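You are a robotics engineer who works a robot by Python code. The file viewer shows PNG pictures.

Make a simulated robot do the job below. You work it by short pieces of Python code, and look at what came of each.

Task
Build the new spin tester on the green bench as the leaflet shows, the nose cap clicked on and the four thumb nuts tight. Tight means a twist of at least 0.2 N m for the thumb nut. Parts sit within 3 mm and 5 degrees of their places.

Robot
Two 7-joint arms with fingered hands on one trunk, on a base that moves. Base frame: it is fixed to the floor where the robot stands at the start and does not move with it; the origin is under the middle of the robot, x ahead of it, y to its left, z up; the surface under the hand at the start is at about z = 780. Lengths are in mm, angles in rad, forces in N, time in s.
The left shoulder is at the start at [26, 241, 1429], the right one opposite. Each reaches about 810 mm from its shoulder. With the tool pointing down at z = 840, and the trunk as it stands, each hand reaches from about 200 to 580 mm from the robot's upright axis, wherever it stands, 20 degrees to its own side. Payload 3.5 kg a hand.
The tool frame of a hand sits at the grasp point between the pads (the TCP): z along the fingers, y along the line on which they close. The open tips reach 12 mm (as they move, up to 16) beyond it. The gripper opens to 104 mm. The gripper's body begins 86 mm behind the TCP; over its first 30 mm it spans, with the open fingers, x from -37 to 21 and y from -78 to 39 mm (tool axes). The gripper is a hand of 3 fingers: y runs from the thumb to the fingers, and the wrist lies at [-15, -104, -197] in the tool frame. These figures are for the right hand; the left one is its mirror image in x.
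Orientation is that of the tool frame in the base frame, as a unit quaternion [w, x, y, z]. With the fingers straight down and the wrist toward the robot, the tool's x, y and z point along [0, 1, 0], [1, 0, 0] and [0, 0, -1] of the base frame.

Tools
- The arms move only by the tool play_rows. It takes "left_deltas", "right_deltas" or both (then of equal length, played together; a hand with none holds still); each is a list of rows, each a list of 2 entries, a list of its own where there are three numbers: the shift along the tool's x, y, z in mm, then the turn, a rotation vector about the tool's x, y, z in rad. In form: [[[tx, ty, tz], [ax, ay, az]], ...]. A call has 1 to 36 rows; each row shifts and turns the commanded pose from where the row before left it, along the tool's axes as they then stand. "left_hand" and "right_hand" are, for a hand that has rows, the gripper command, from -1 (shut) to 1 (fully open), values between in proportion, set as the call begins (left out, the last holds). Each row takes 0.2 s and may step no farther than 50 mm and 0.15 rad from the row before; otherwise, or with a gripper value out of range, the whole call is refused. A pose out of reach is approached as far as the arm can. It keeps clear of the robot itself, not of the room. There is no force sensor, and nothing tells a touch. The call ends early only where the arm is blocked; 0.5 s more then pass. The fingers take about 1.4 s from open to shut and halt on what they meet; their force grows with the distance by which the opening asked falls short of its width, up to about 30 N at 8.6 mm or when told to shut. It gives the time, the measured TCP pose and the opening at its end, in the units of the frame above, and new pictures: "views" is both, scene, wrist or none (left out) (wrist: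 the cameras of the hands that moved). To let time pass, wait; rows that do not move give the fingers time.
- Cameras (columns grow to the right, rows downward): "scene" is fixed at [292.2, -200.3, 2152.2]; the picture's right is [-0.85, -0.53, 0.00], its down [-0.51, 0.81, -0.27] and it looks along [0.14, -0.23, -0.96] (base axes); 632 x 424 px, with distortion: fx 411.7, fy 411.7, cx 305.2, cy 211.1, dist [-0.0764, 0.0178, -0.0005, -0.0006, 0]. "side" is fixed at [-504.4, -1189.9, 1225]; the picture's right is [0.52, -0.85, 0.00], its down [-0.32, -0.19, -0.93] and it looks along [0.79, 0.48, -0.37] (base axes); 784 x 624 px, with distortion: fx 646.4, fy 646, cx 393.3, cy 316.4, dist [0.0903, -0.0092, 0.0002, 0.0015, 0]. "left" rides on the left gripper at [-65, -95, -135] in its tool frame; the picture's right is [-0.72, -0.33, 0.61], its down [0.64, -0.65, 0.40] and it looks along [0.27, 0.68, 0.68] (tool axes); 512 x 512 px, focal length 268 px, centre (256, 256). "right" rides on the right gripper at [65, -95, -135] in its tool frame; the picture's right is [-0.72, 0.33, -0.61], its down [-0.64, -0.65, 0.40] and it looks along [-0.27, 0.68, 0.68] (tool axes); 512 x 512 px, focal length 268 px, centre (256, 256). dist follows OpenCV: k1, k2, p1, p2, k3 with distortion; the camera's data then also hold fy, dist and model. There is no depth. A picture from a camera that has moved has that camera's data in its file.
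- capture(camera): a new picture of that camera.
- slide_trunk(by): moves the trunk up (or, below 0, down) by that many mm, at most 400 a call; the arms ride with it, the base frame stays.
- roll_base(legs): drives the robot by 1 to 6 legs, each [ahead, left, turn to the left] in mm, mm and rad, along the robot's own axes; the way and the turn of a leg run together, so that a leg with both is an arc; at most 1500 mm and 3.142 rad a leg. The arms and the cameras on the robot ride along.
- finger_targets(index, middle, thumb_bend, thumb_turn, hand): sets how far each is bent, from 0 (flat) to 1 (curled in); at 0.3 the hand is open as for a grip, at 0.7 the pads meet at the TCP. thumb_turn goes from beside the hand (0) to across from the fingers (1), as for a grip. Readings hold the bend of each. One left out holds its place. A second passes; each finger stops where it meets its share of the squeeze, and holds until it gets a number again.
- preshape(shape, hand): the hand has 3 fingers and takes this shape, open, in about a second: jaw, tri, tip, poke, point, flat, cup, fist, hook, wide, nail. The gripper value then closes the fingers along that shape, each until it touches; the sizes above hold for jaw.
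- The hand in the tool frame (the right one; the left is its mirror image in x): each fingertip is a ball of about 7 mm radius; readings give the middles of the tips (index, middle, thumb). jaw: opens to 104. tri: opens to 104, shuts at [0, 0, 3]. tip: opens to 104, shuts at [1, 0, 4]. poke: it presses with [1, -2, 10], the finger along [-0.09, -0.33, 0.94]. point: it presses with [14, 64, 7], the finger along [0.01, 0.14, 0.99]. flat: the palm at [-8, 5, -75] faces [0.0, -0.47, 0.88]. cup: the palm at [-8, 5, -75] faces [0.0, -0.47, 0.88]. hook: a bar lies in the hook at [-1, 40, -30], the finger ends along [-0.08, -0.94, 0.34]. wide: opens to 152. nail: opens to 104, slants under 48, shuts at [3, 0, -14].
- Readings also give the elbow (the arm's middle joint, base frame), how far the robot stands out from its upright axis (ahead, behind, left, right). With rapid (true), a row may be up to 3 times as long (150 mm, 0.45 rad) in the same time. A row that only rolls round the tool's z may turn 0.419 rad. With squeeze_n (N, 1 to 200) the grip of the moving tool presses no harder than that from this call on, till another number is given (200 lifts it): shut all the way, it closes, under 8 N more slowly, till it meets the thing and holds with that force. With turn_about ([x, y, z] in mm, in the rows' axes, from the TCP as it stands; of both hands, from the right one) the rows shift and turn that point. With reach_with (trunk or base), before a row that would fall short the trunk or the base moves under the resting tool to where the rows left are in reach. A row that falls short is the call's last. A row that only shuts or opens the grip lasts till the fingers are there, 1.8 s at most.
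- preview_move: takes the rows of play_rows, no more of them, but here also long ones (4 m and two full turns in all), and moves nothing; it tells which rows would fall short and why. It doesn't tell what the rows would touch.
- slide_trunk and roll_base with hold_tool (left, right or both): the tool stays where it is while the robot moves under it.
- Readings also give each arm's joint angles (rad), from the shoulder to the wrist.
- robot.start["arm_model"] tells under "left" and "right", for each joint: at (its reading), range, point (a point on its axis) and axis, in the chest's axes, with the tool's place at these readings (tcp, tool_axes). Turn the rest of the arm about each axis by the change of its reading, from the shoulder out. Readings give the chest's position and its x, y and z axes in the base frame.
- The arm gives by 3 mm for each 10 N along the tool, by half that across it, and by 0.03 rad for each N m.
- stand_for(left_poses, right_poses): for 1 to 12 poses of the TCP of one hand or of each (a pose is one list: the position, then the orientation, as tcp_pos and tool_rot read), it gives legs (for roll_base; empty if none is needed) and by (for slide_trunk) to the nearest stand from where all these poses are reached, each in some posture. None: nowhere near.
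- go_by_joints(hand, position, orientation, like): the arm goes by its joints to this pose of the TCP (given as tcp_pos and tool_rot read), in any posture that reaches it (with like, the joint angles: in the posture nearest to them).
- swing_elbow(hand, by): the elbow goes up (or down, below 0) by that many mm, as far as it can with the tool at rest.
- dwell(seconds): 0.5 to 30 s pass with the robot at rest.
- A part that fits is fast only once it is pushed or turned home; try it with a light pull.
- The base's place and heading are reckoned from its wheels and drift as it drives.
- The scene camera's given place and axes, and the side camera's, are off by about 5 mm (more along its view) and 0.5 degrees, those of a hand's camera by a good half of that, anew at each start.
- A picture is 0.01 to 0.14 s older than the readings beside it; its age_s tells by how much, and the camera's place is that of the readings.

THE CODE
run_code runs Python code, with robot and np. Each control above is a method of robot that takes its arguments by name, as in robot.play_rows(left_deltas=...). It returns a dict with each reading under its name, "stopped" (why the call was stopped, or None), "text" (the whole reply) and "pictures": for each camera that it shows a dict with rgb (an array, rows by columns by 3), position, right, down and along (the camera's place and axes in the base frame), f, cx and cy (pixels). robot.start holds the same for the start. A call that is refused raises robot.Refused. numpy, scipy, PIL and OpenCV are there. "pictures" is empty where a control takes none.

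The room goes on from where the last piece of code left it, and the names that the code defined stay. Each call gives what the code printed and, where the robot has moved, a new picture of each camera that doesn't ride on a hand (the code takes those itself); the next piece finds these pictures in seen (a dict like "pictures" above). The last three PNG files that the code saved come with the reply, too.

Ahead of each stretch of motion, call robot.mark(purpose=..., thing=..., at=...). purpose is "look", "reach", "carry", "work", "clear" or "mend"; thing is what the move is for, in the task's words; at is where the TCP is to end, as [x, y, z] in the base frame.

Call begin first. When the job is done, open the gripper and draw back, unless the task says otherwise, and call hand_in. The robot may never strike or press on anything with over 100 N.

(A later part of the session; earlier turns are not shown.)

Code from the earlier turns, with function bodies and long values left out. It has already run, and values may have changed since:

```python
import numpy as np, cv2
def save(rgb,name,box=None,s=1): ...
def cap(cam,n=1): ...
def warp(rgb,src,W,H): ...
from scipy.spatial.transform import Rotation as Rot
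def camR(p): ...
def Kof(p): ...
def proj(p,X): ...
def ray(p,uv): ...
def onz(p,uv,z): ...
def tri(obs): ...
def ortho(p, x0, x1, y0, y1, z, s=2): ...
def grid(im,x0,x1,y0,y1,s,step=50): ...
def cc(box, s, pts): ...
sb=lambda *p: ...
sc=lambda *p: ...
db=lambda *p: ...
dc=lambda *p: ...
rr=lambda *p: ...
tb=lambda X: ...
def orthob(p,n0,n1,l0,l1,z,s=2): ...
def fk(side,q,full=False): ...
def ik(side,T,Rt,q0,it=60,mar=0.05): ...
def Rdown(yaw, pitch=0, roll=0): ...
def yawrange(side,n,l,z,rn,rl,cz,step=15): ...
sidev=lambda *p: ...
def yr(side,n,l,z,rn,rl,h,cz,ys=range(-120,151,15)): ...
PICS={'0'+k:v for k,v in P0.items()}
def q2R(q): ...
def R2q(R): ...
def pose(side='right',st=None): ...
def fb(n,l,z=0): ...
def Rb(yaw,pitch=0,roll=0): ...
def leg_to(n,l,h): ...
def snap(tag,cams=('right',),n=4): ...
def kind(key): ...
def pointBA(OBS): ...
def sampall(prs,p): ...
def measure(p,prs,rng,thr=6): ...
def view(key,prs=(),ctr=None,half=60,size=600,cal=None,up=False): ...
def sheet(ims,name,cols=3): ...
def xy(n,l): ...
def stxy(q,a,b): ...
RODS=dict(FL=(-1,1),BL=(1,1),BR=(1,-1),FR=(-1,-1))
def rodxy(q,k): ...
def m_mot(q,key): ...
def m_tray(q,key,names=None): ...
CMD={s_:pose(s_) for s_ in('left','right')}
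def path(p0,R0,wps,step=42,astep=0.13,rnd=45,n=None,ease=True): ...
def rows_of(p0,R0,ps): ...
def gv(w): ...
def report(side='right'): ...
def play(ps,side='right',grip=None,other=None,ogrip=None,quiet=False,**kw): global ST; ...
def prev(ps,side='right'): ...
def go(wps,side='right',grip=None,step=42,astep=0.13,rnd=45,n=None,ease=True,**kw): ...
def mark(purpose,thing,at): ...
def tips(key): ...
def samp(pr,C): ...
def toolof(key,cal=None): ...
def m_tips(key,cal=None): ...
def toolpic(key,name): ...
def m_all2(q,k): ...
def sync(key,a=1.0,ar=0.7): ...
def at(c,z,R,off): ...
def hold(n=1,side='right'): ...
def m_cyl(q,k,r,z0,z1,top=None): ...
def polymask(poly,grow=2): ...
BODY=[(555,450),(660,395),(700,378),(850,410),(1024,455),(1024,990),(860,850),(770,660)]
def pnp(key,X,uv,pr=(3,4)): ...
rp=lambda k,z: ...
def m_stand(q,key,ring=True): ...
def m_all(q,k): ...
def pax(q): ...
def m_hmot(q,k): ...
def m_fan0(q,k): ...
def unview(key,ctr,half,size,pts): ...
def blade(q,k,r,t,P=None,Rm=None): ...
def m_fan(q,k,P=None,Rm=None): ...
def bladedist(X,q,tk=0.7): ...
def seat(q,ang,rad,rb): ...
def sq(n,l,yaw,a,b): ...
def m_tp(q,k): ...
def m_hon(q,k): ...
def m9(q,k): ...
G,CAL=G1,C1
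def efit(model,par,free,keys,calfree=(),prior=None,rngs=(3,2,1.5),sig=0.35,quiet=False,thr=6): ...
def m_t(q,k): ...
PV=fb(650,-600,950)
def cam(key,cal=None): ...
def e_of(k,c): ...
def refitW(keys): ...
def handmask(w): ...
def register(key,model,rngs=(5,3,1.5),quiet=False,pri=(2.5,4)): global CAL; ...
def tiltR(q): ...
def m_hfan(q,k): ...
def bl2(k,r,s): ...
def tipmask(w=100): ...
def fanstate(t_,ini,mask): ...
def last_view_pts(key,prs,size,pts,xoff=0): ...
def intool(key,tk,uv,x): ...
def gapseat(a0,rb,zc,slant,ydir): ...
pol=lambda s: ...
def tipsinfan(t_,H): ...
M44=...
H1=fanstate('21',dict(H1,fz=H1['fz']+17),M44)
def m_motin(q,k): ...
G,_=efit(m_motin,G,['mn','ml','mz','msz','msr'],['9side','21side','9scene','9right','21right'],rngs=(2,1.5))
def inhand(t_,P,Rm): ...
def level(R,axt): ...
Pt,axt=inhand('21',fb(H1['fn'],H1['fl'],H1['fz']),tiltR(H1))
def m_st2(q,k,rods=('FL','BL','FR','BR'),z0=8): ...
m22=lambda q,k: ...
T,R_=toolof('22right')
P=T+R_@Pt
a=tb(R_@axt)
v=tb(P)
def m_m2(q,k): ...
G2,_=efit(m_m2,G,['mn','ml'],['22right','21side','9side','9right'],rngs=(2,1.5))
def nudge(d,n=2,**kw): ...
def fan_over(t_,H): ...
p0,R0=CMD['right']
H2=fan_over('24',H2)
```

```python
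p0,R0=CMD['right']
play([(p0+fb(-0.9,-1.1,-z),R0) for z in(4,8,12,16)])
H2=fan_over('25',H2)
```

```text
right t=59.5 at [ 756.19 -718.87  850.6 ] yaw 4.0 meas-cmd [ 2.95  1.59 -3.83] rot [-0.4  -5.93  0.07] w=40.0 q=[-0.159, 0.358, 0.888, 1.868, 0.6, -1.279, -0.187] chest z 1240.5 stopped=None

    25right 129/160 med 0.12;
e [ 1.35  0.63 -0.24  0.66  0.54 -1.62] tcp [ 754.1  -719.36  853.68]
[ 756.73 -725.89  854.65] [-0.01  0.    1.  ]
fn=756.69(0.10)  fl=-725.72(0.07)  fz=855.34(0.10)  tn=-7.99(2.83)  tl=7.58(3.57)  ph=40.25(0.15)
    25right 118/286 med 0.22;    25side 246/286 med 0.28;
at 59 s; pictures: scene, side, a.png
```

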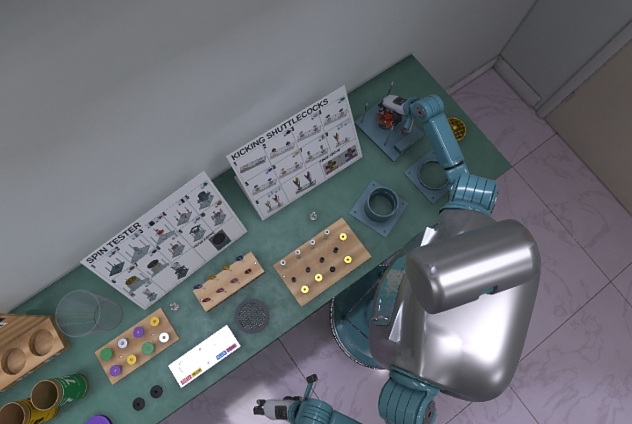

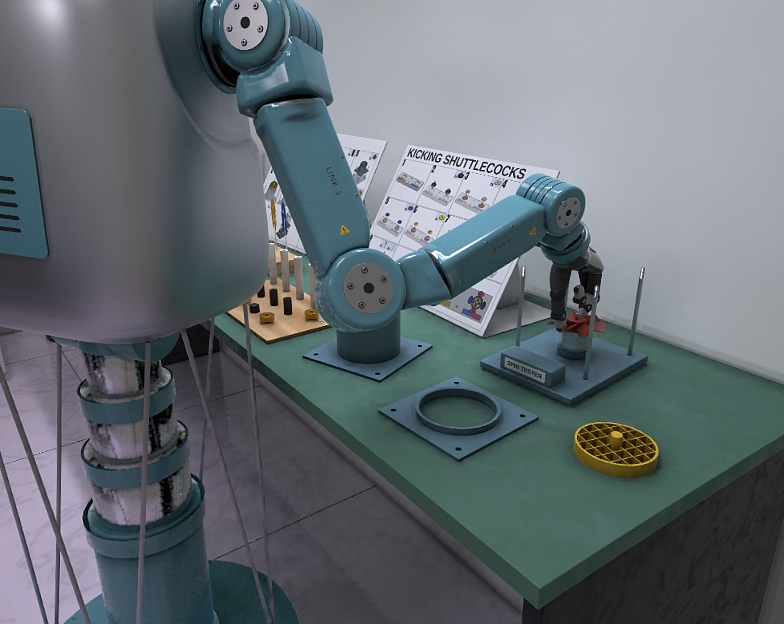

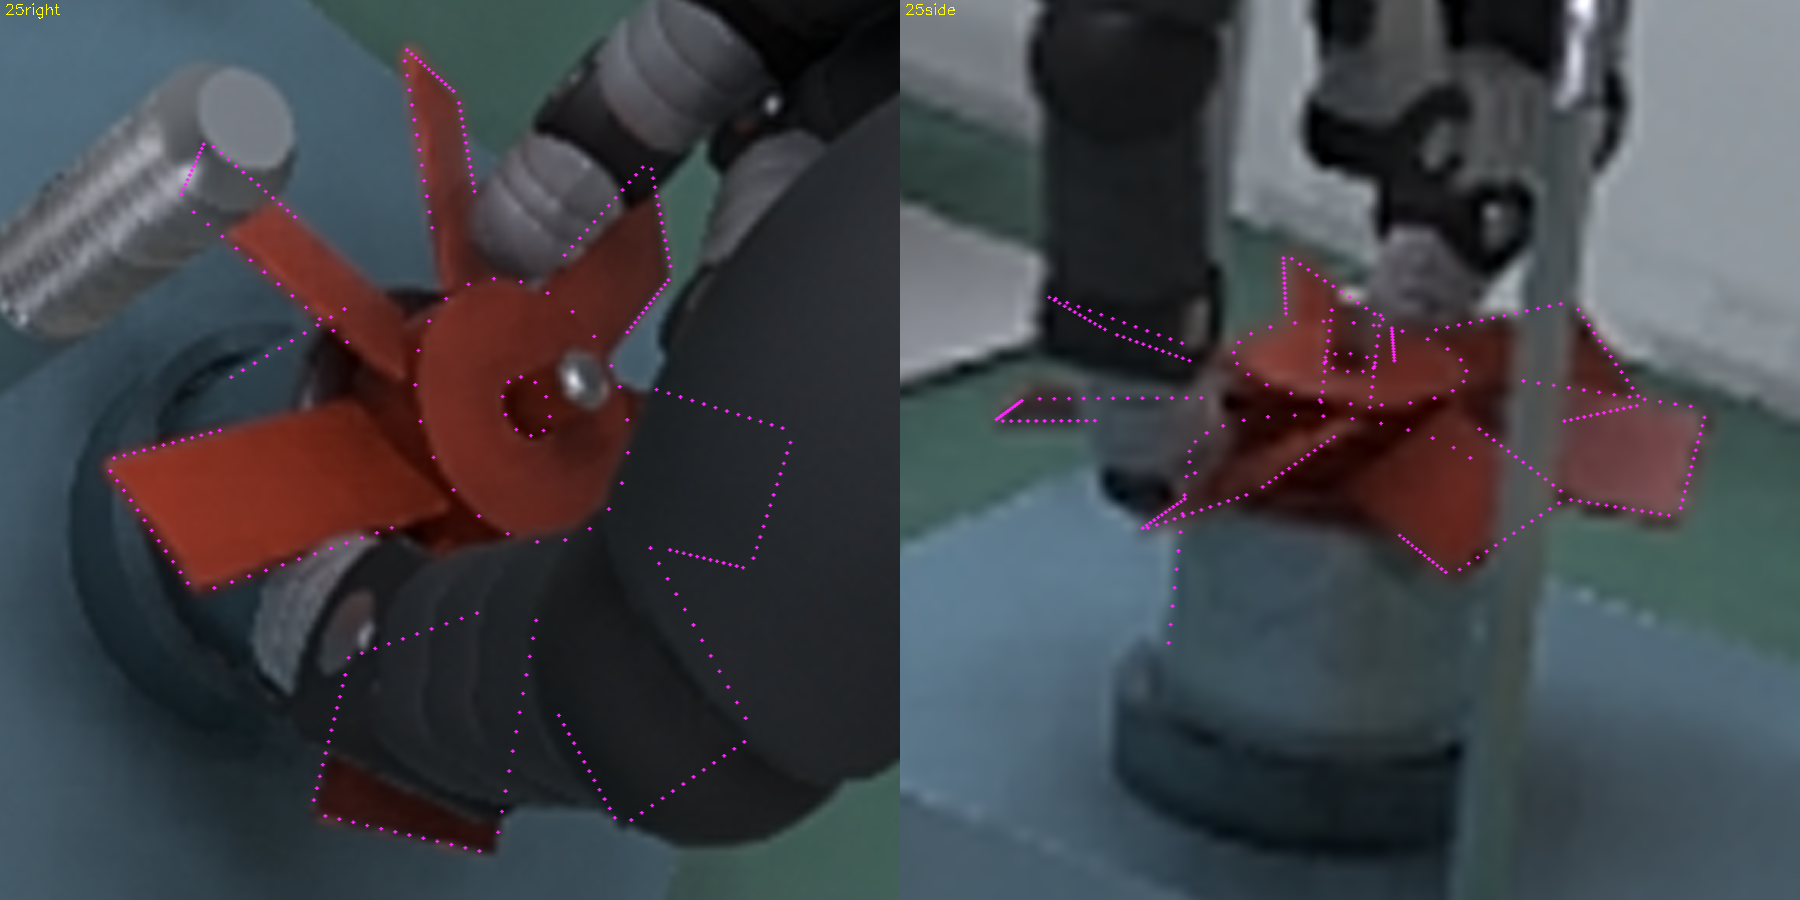

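```python
print('shaft tip',tb(onz(cam('25right'),last_view_pts('25right',m_hfan(H2,0)+m_m2(G,'25right'),900,[(586,379)])[0],865)))
G['cn'],G['cl']=tb(onz(cam('1left'),rr(842,815),799))[:2]; G.update(cr=9,cz=802)
def m_cap(q,k):
    c=xy(q['cn'],q['cl'])
    if kind(k)=='scene': return [('c',*c,q['cz']-4,q['cr'],'all',12)]
    return [('c',*c,q['yz'],q['cr'],'near',10),('s',*c,q['cr'],q['yz']+2,q['cz']-3),('c',*c,q['cz'],q['cr']-0.8,'far',10)]
G,_=efit(m_cap,G,['cn','cl','cr','cz'],['0right','1left','0side','0scene'],rngs=(3,2,1.5))
cC=fb(G['cn'],G['cl'],797)
sheet([view(k,m_cap(G,k),ctr=cC,half=h,up=True) for k,h in(('0right',16),('1left',16),('0side',12))]+[view(k,ctr=cC,half=h,up=True) for k,h in(('0right',16),('1left',16),('0side',12))],'a.png')
```

```text
shaft tip [ 756.57 -725.83  865.  ]
cn=444.74(0.09)  cl=-255.41(0.16)  cr=8.61(0.08)  cz=803.75(0.37)
    0right 40/40 med 0.10;    1left 40/40 med 0.06;    0side 40/40 med 0.07;    0scene 12/12 med 0.12;
at 59 s; pictures: a.png
```

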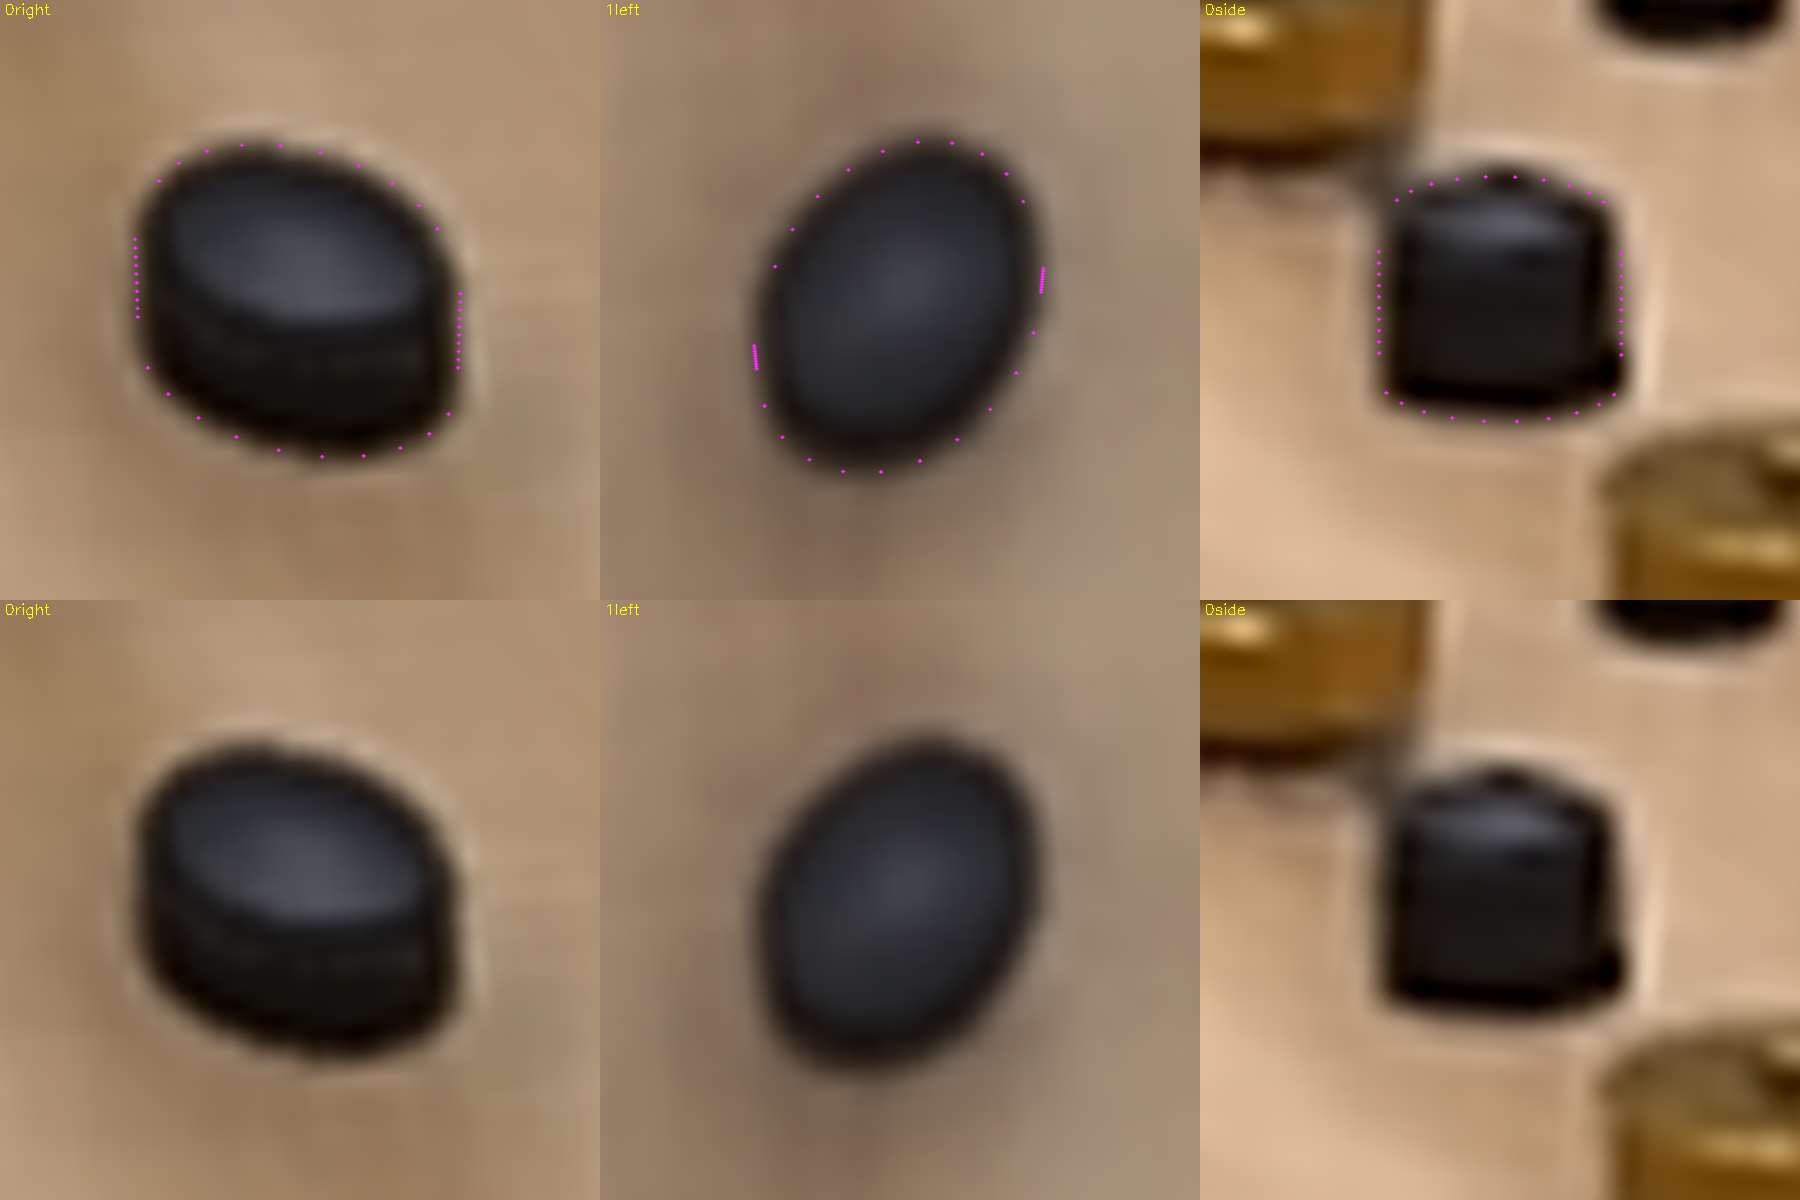

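```python
G.update(mn=756.7,ml=-725.8)
sync('25right',1,0.3)
p0,R0=CMD['right']
mark('clear','fan',p0+[0,0,110])
play(hold(1),grip=gv(70),squeeze_n=8,quiet=True)
go([(p0+[0,0,40],None),(p0+[0,0,108],Rb(6))],step=42)
snap('26',('right','side'),3)
ST=robot.preshape(shape='jaw',hand='right'); report()
cc_=xy(G['cn'],G['cl'])
for yaw in (20,45,70,95):
    R=Rb(yaw); tgt=at(cc_,803,R,(-2.3,0.5))
    ps=path(*CMD['right'],[(fb(690,-520,965),Rb(25)),(fb(560,-350,935),Rb(yaw*.7+8)),(tgt+[0,0,100],R),(tgt,R)],step=44,rnd=50)
    print(yaw,len(ps),prev(ps).split('\n')[0])
sheet([view('26right',ctr=fb(757,-726,850),half=70,size=800),view('26side',ctr=fb(757,-726,850),half=40,size=800)],'a.png')
```

```text
right t=62.5 at [ 756.21 -719.94  958.4 ] yaw 6.2 meas-cmd [ 2.1  -0.58 -3.28] rot [ 1.72 -1.02  3.27] w=67.5 q=[-0.113, 0.548, 0.972, 2.03, 0.702, -1.618, -0.07] chest z 1240.2 stopped=None
right t=63.4 at [ 756.25 -720.04  958.4 ] yaw 6.2 meas-cmd [ 2.14 -0.67 -3.28] rot [ 1.72 -1.02  3.27] w=91.5 q=[-0.113, 0.548, 0.972, 2.03, 0.702, -1.618, -0.07] chest z 1240.2 stopped=None
20 17 right hand would fall short: row 7, 8, 9, 10, 11, 12, 13, 14 (row 7: joint 4 at its end (1 is at the shoulder); short by 27.0 mm and 0.0 rad; the last pose is in reach with the trunk moved by 50.0 mm; with reach_with the robot looks for a place from which the rows are in reach)
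45 17 right hand would fall short: row 7, 8, 9, 10, 11, 12, 13 (row 7: joint 4 at its end (1 is at the shoulder); short by 19.0 mm and 0.017 rad; another posture of the arm reaches the last pose; with reach_with the robot looks for a place from which the rows are in reach)
70 17 right hand would fall short: row 8, 9, 12 (row 8: joint 4 at its end (1 is at the shoulder); short by 45.0 mm and 0.105 rad; another posture of the arm reaches the last pose; with reach_with the robot looks for a place from which the rows are in reach)
95 19 every row is in reach
at 64 s; pictures: scene, side, a.png
```

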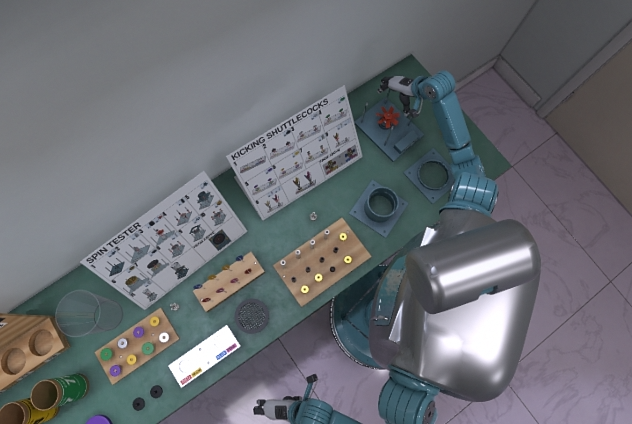

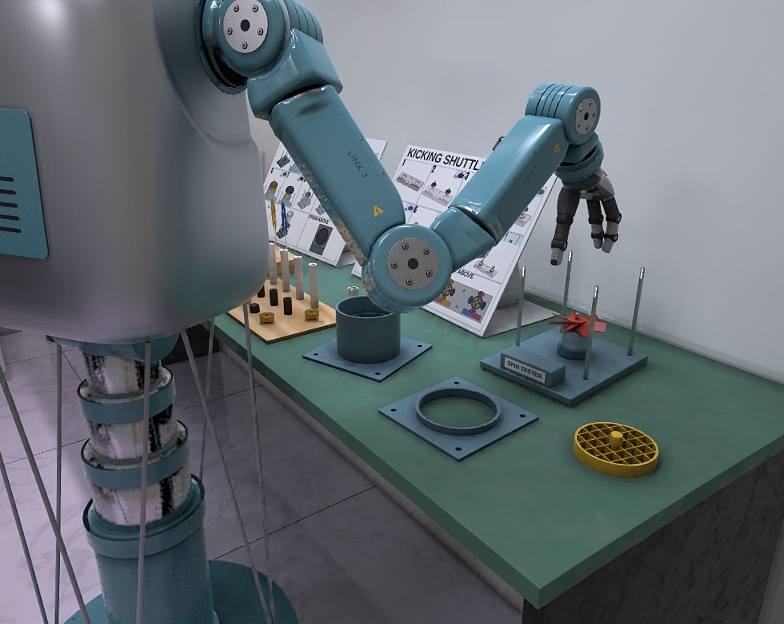

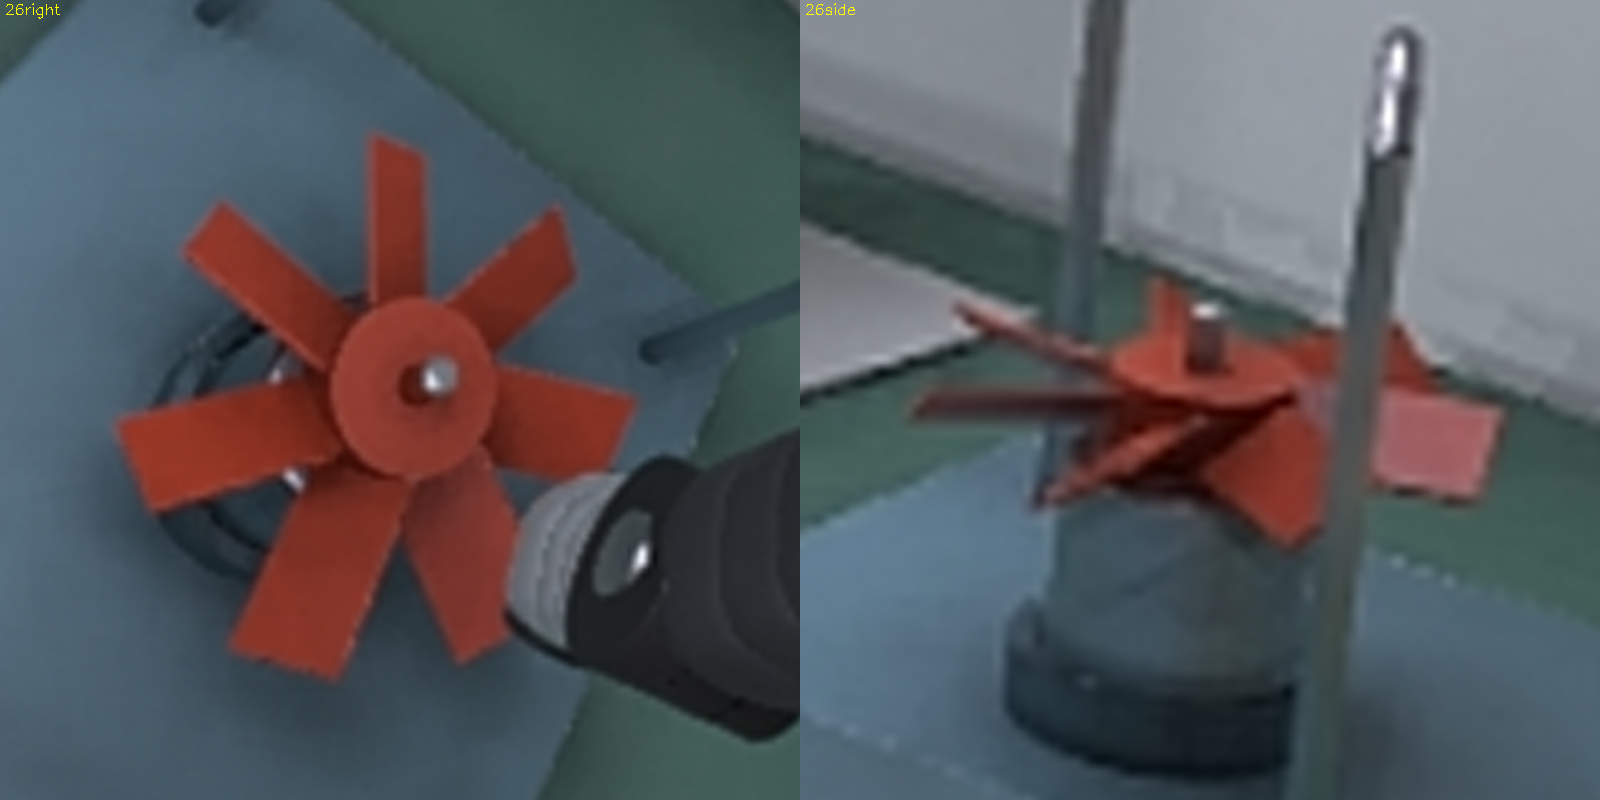

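```python
mark('reach','nose cap',np.r_[cc_,803])
ST=robot.slide_trunk(by=80,hold_tool='right'); print(ST['text'])
CMD['left']=pose('left')
def fromreading():
    T,R=pose('right'); Z=Rot.from_rotvec(CAL['W'][3:]/1000).as_matrix(); return Z@(T-PV)+PV+CAL['W'][:3],Z@R
def syncr(a=0.7,ar=0.4):
    T,R=fromreading(); p,Rc=CMD['right']
    CMD['right']=(p+a*(T-p),Rot.from_rotvec(ar*Rot.from_matrix(R@Rc.T).as_rotvec()).as_matrix()@Rc)
print(tb(fromreading()[0]),tb(CMD['right'][0])); syncr()
for yaw in (20,45,70):
    R=Rb(yaw); tgt=at(cc_,803,R,(-2.3,0.5))
    ps=path(*CMD['right'],[(fb(690,-520,965),Rb(25)),(fb(560,-350,935),Rb(yaw*.7+8)),(tgt+[0,0,100],R),(tgt,R)],step=44,rnd=50)
    print(yaw,len(ps),prev(ps).split('\n')[0])
```

```text
clock: 65.4
left_tcp_pos: [245.0, 15.9, 928.0]
left_tool_rot: [0.001, 0.428, 0.904, 0.001]
left_width: 103.4
left_shape: jaw
left_bend: [0.3, 0.3, 0.3, 0.97]
left_fingertips: [[-6.4, 58.4, 3.7], [12.2, 59.5, 3.3], [-0.6, -58.6, 1.9]]
left_joint angles: [-0.428, 0.281, 0.379, 2.337, 0.168, -1.333, 0.433]
left_elbow: [-104.6, -113.3, 1052.9]
right_tcp_pos: [419.4, -955.6, 957.5]
right_tool_rot: [0.0, 0.801, 0.598, 0.001]
right_width: 101.7
right_shape: jaw
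right_bend: [0.31, 0.3, 0.3, 0.97]
right_fingertips: [[6.4, 59.1, 3.1], [-10.8, 59.0, 3.9], [-0.5, -60.9, 1.6]]
right_joint angles: [-0.145, 0.428, 0.866, 1.874, 0.592, -1.388, -0.168]
right_elbow: [91.1, -809.5, 1054.9]
trunk travel left (down, up): [-414.0, 340.0]
robot x, y, heading: [19.7, -431.9, 0.169]
stands out: [375.0, 240.0, 458.0, 636.0]
chest position: [38.5, -427.8, 1320.3]
chest axes: [[0.9846, 0.166, -0.0543], [-0.1663, 0.9861, 0.0001], [0.0535, 0.0089, 0.9985]]
[ 753.38 -719.93  960.9 ] [ 754.1  -719.36  961.68]
20 17 every row is in reach
45 17 every row is in reach
70 17 every row is in reach
at 65 s; pictures: scene, side
```

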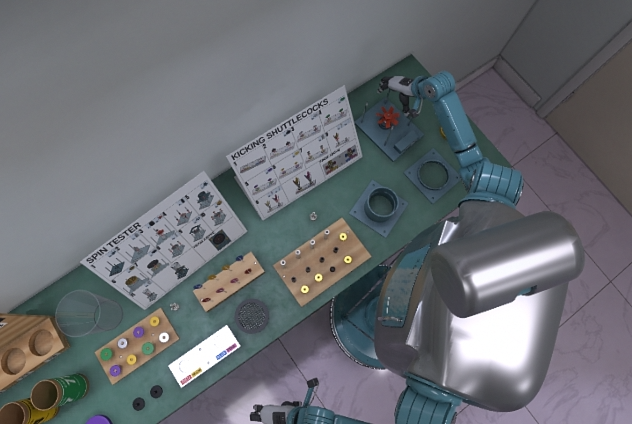

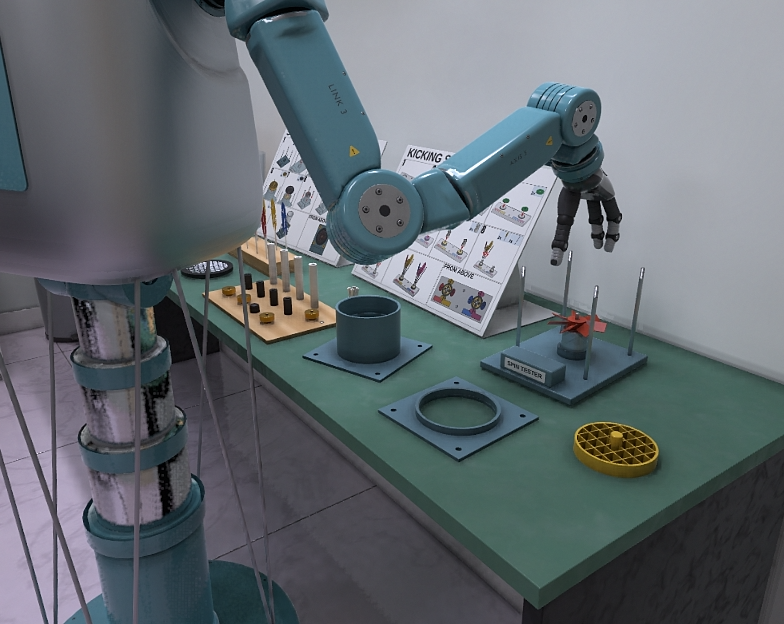

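```python
R=Rb(60); tgt=at(cc_,835,R,(-2.3,0.5))
ps=path(*CMD['right'],[(fb(670,-520,965),Rb(25)),(fb(520,-340,935),Rb(50)),(tgt+[0,0,65],R),(tgt,R)],step=46,rnd=60)
t=prev(ps); print(len(ps),t.split('\n')[0])
if 'every row' in t:
    mark('reach','nose cap',tgt-[0,0,32])
    play(ps,grip=gv(34))
    snap('27',('right','side'),3)
    save(view('27right',m_tray(G,'27right')+m_cap(G,'27right'),ctr=(256,256),half=256,size=1024),'a.png')
```

```text
16 every row is in reach
right t=69.3 at [ 447.08 -253.29  830.  ] yaw 59.9 meas-cmd [ 4.58  1.41 -5.  ] rot [ 1.61 -6.11 -2.14] w=34.5 q=[-0.106, 0.211, -0.763, 1.962, -0.175, -1.084, 0.347] chest z 1320.1 stopped=None
at 69 s; pictures: scene, side, a.png
```

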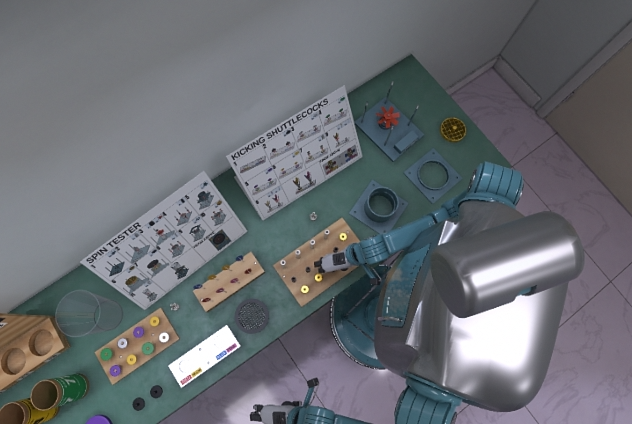

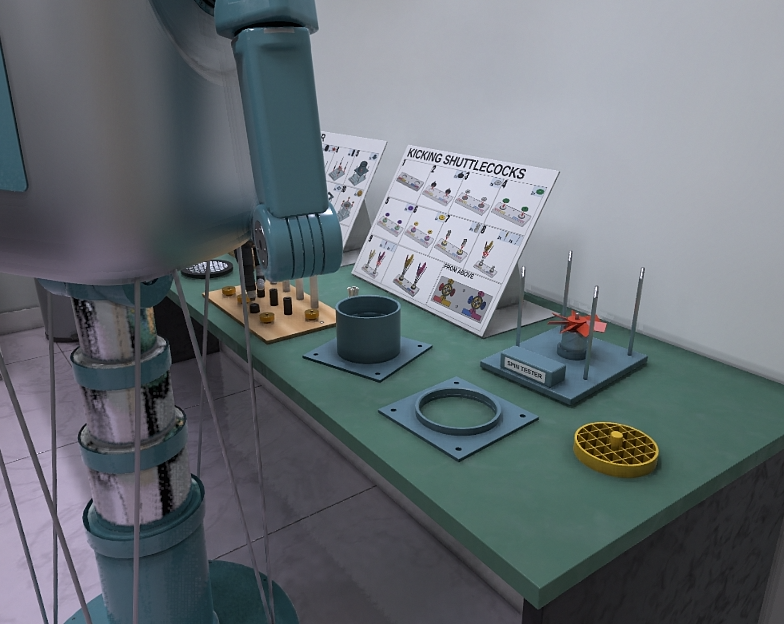

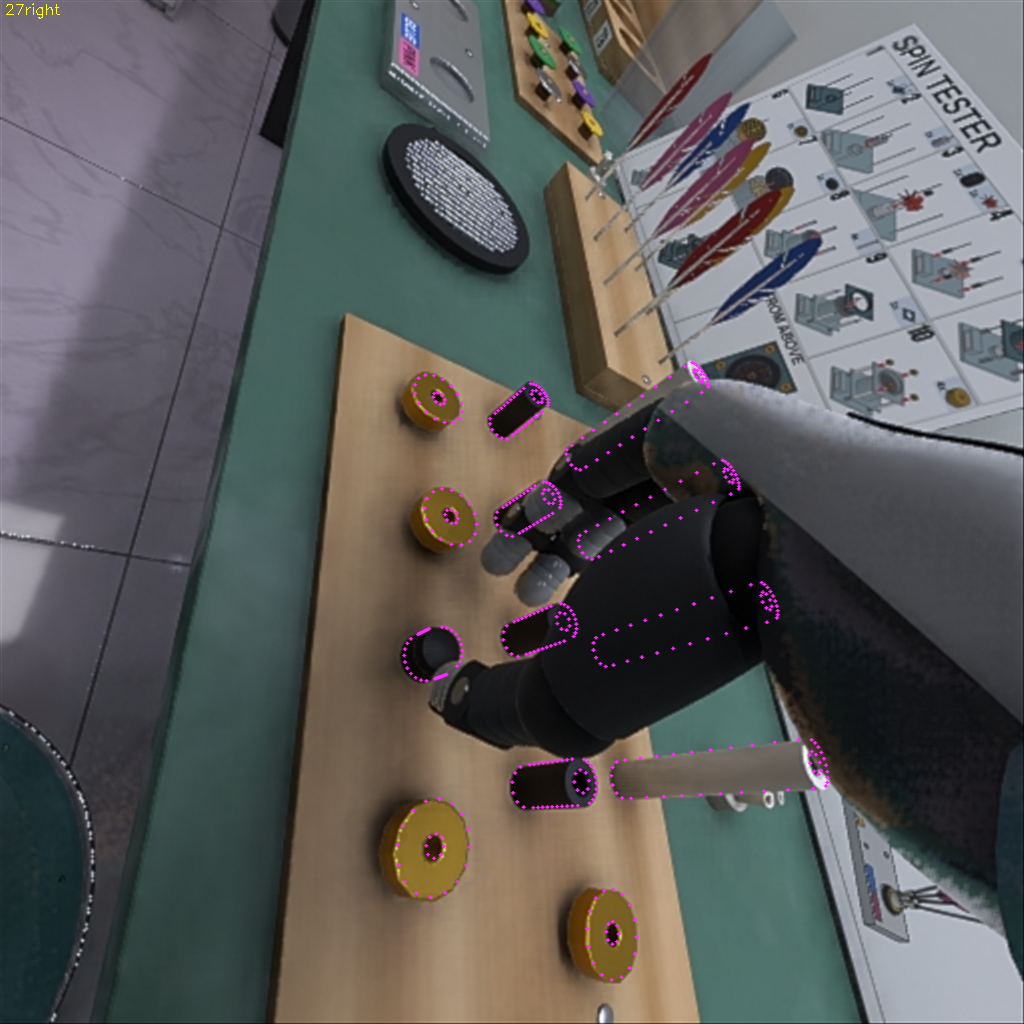

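```python
M34=polymask([(425,690),(445,660),(535,655),(560,600),(570,575),(530,607),(512,590),(483,572),(480,550),(505,505),(555,450)]+BODY+[(590,762),(495,752),(428,715)])
PICS['27right']['mask']=M34
TRAYLEFT=['w1','w2','w3','w4','b1','b2','b3','b4','n1','n2','n3','n4']
register('27right',lambda q,k:m_tray(q,k,TRAYLEFT)+m_cap(q,k))
c1=tb(onz(cam('0scene'),sc([373,527],[855,193],[1060,464],[573,818]),G['yz']).T.T[0]) if False else None
cs=np.array([tb(x) for x in onz(cam('0scene'),sc([373,527],[855,193],[1060,464],[573,818]),G['yz'])]); print(cs)
G.update(yn=cs[:,0].mean(),yl=cs[:,1].mean(),yyaw=0,ya=82,yb=142)
def m_trayedge(q,k):
    c=[np.r_[sq(q['yn'],q['yl'],q['yyaw'],a*q['ya'],b*q['yb']),q['yz']] for a,b in RODS.values()]
    o=[]
    for i in range(4):
        P,Q=c[i],c[(i+1)%4]; o+=[('l',P,(P+Q)/2),('l',(P+Q)/2,Q)]
    return o
G,_=efit(m_trayedge,G,['yn','yl','yyaw','ya','yb'],['0scene','27right','1left','2right','3right','0right'],rngs=(3,2,1.5))
T,R_=toolof('27right'); print('cap in tool',R_.T@(fb(G['cn'],G['cl'],G['yz'])-T))
sync('27right',1,0.5)
tgt=at(cc_,G['yz']+8.7+3.5,R,(-2.3,0.5))
play([(tgt+[0,0,z],R) for z in(20,9,3,0)])
snap('28',('right',),2); PICS['28right']['mask']=M34
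m_tr=lambda q,k:m_tray(q,k,TRAYLEFT)+m_trayedge(q,k)
register('28right',m_tr)
T,R_=toolof('28right'); print('cap in tool',R_.T@(fb(G['cn'],G['cl'],G['yz'])-T),ST['right_fingertips'])
save(view('28right',m_cap(G,'28right'),ctr=(245,315),half=70,size=800),'a.png')
```

```text
27right 258/488 med 0.23;
e [ 0.1   0.39  1.92 -0.31 -2.91 -0.73] tcp [ 446.35 -252.48  833.16]
[[ 570.42 -105.5   790.83]
 [ 568.21 -388.23  790.83]
 [ 404.9  -387.58  790.83]
 [ 405.88 -104.03  790.83]]
yn=486.61(0.05)  yl=-245.51(0.11)  yyaw=-0.25(0.04)  ya=82.22(0.05)  yb=142.37(0.11)
    0scene 96/96 med 0.13;    27right 50/96 med 0.12;    1left 56/96 med 0.20;    2right 27/96 med 0.14;    3right 21/96 med 0.16;    0right 65/96 med 0.08;
cap in tool [ 0.19 -3.56 42.31]
right t=70.5 at [ 442.9  -254.71  801.7 ] yaw 59.8 meas-cmd [ 0.4  -0.02 -1.33] rot [-1.61  6.12 -3.03] w=34.5 q=[-0.12, 0.209, -0.761, 1.869, -0.183, -0.988, 0.367] chest z 1320.1 stopped=None

    28right 265/544 med 0.26;
e [-0.87  0.34  1.18 -1.97 -4.12 -0.81] tcp [ 441.45 -255.59  804.55]
cap in tool [-2.8   1.82 13.7 ] [[5.7, 23.2, 3.3], [-11.1, 24.1, 3.8], [0.2, -24.4, 3.2]]
at 71 s; pictures: scene, side, a.png
```

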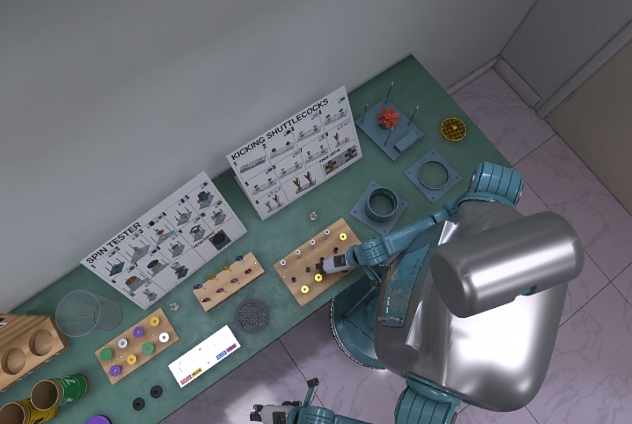

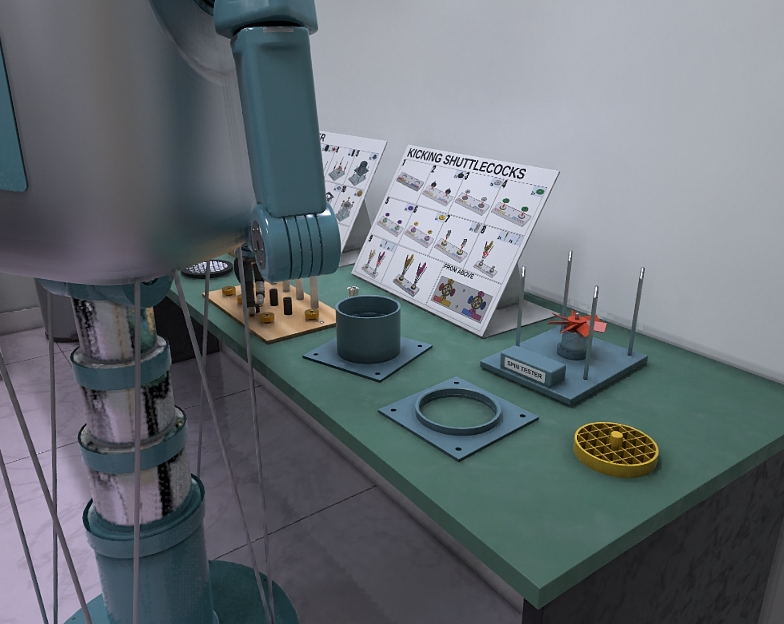

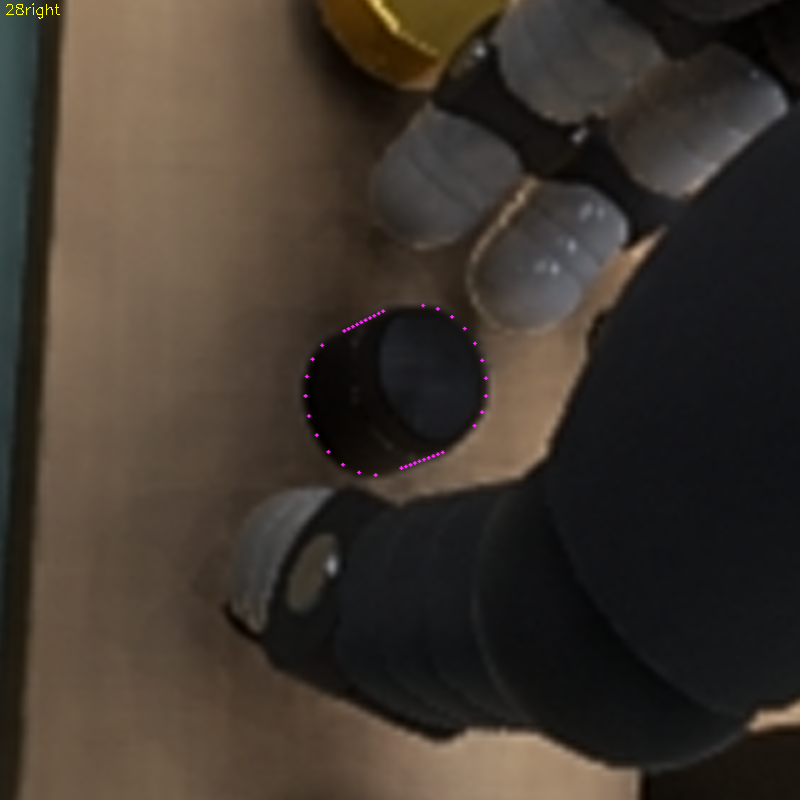

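```python
sync('28right',1,0.3)
nudge(fb(0.8,0.9,-2.0),1,grip=gv(24),squeeze_n=5,quiet=True)
play(hold(1),grip=-1); print(ST['right_fingertips'])
snap('29',('right',),2)
M12=polymask([(440,660),(460,635),(545,635),(565,590),(545,610),(510,620),(490,595),(470,590),(470,560),(505,505),(555,450)]+BODY+[(600,745),(500,735),(445,690)])
PICS['29right']['mask']=M12
register('29right',m_tr)
save(view('29right',m_cap(G,'29right'),ctr=(245,315),half=50,size=900),'a.png')
```

```text
right t=72.7 at [ 444.21 -255.25  799.7 ] yaw 59.8 meas-cmd [ 1.96 -0.56 -2.85] rot [-1.73  5.11 -2.57] w=9.2 q=[-0.115, 0.209, -0.759, 1.861, -0.178, -0.983, 0.365] chest z 1320.2 stopped=None
[[5.6, 11.9, 3.7], [-10.3, 12.4, 3.9], [0.4, -13.3, 3.2]]

    29right 272/544 med 0.25;
e [-0.88 -0.5   2.49 -2.77 -3.41  0.5 ] tcp [ 442.91 -255.35  802.9 ]
at 73 s; pictures: scene, side, a.png
```

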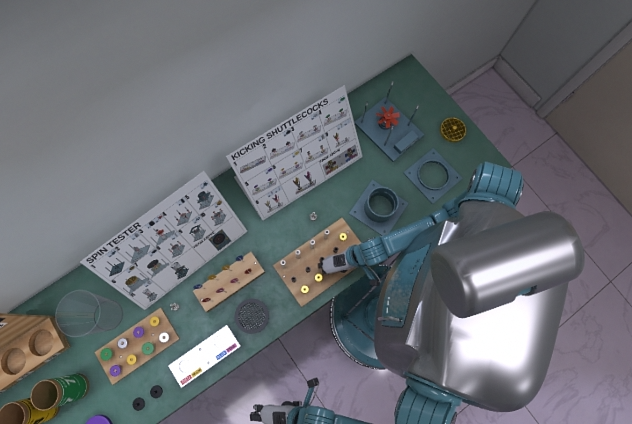

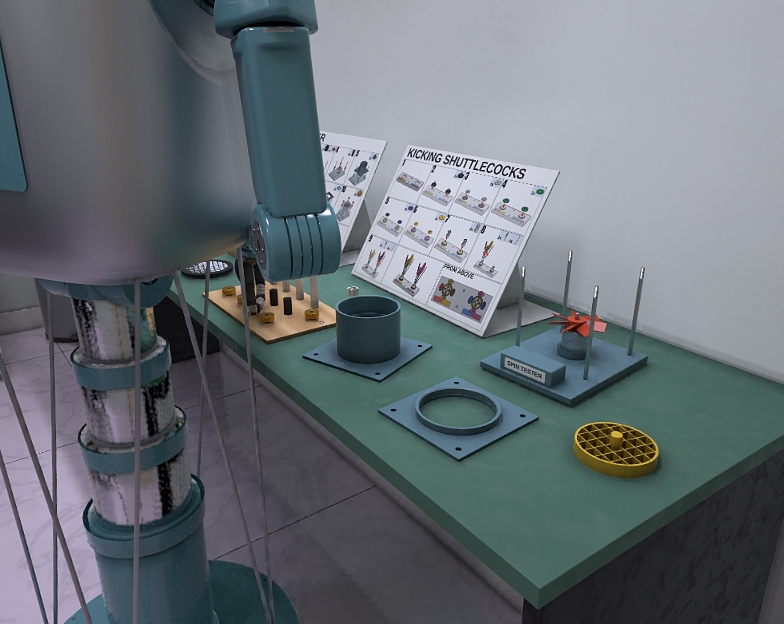

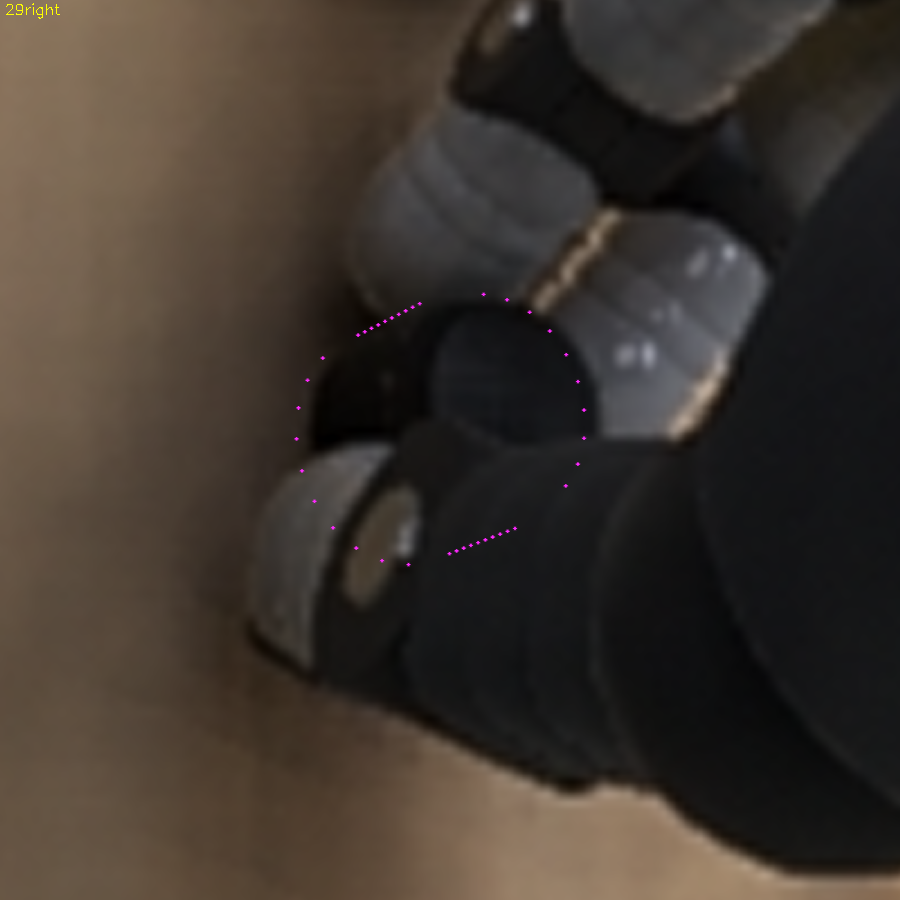

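```python
PICS['u28right']=dict(PICS['28right'],mask=None); CAL['e_u28right']=CAL['e_28right'].copy()
PICS['u29right']=dict(PICS['29right'],mask=None); CAL['e_u29right']=CAL['e_29right'].copy()
def m_hcap(q,k):
    P,ax=pax(q)
    if k=='u28right': return [('o',P,ax,q['cr'],(-80,80),16),('o',P+q['ch_']*ax,ax,q['ctr'],(-180,165),24)]
    if kind(k)=='side': return [('o',P,ax,q['cr'],(-30,70),10),('o',P+q['ch_']*ax,ax,q['ctr'],(100,250),10)]
    return [('o',P,ax,q['cr'],(-75,-5),10),('o',P+q['ch_']*ax,ax,q['ctr'],(-200,-20),18)]
C0=dict(pn=G['cn'],pl=G['cl'],pz=G['yz'],tn=0,tl=0,cr=8.6,ctr=7.5,ch_=13.5)
C0,_=efit(m_hcap,C0,['pn','pl','cr','ctr','ch_'],['u28right'],rngs=(2,1.5),thr=3,prior=dict(pn=(G['cn'],.3),pl=(G['cl'],.3)))
C1,_=efit(m_hcap,C0,['pn','pl'],['u29right'],rngs=(2.5,1.5),thr=3)
sheet([view(k,m_hcap(C_,k),ctr=(245,315),half=30,size=800) for k,C_ in(('u28right',C0),('u29right',C1))],'a.png')
Pt,axt=inhand('29',fb(C1['pn'],C1['pl'],C1['pz']),np.eye(3)); print(Pt,axt)
sync('29right',1,0.3); p0=CMD['right'][0]
R=level(Rb(8),axt); tgt=fb(G['mn'],G['ml'],G['msz']+7)-R@Pt
ps=path(*CMD['right'],[(p0+[0,0,95],None),(fb(520,-340,935),Rb(50)),(fb(670,-520,970),Rb(25)),(np.r_[tgt[:2],972],R),(tgt,R)],step=46,rnd=40)
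t=prev(ps); print(len(ps),t.split('\n')[0])
if 'every row' in t:
    mark('carry','nose cap',tgt-[0,0,16])
    play(ps); print(ST['right_fingertips'])
    snap('30',('right','side'),4)
    sheet([view('30right',ctr=(245,315),half=60,size=900),view('30side',ctr=fb(757,-726,870),half=25,size=900)],'b.png')
```

```text
pn=444.68(0.22)  pl=-255.54(0.13)  cr=8.84(0.19)  ctr=7.59(0.10)  ch_=13.53(0.32)
    u28right 40/40 med 0.08;
pn=446.01(0.12)  pl=-255.64(0.15)
    u29right 28/28 med 0.10;
[-2.86  1.33 12.06] [ 0. -0. -1.]
18 every row is in reach
right t=76.8 at [ 755.1  -726.37  882.  ] yaw 7.8 meas-cmd [ 0.09 -3.18 -2.07] rot [ 3.59  0.64 -2.85] w=8.2 q=[-0.454, 0.674, 0.578, 1.674, 0.77, -0.888, 0.072] chest z 1320.0 stopped=None
[[6.2, 11.2, 4.6], [-10.3, 12.4, 3.9], [0.4, -13.3, 3.2]]
at 77 s; pictures: scene, side, a.png, b.png
```

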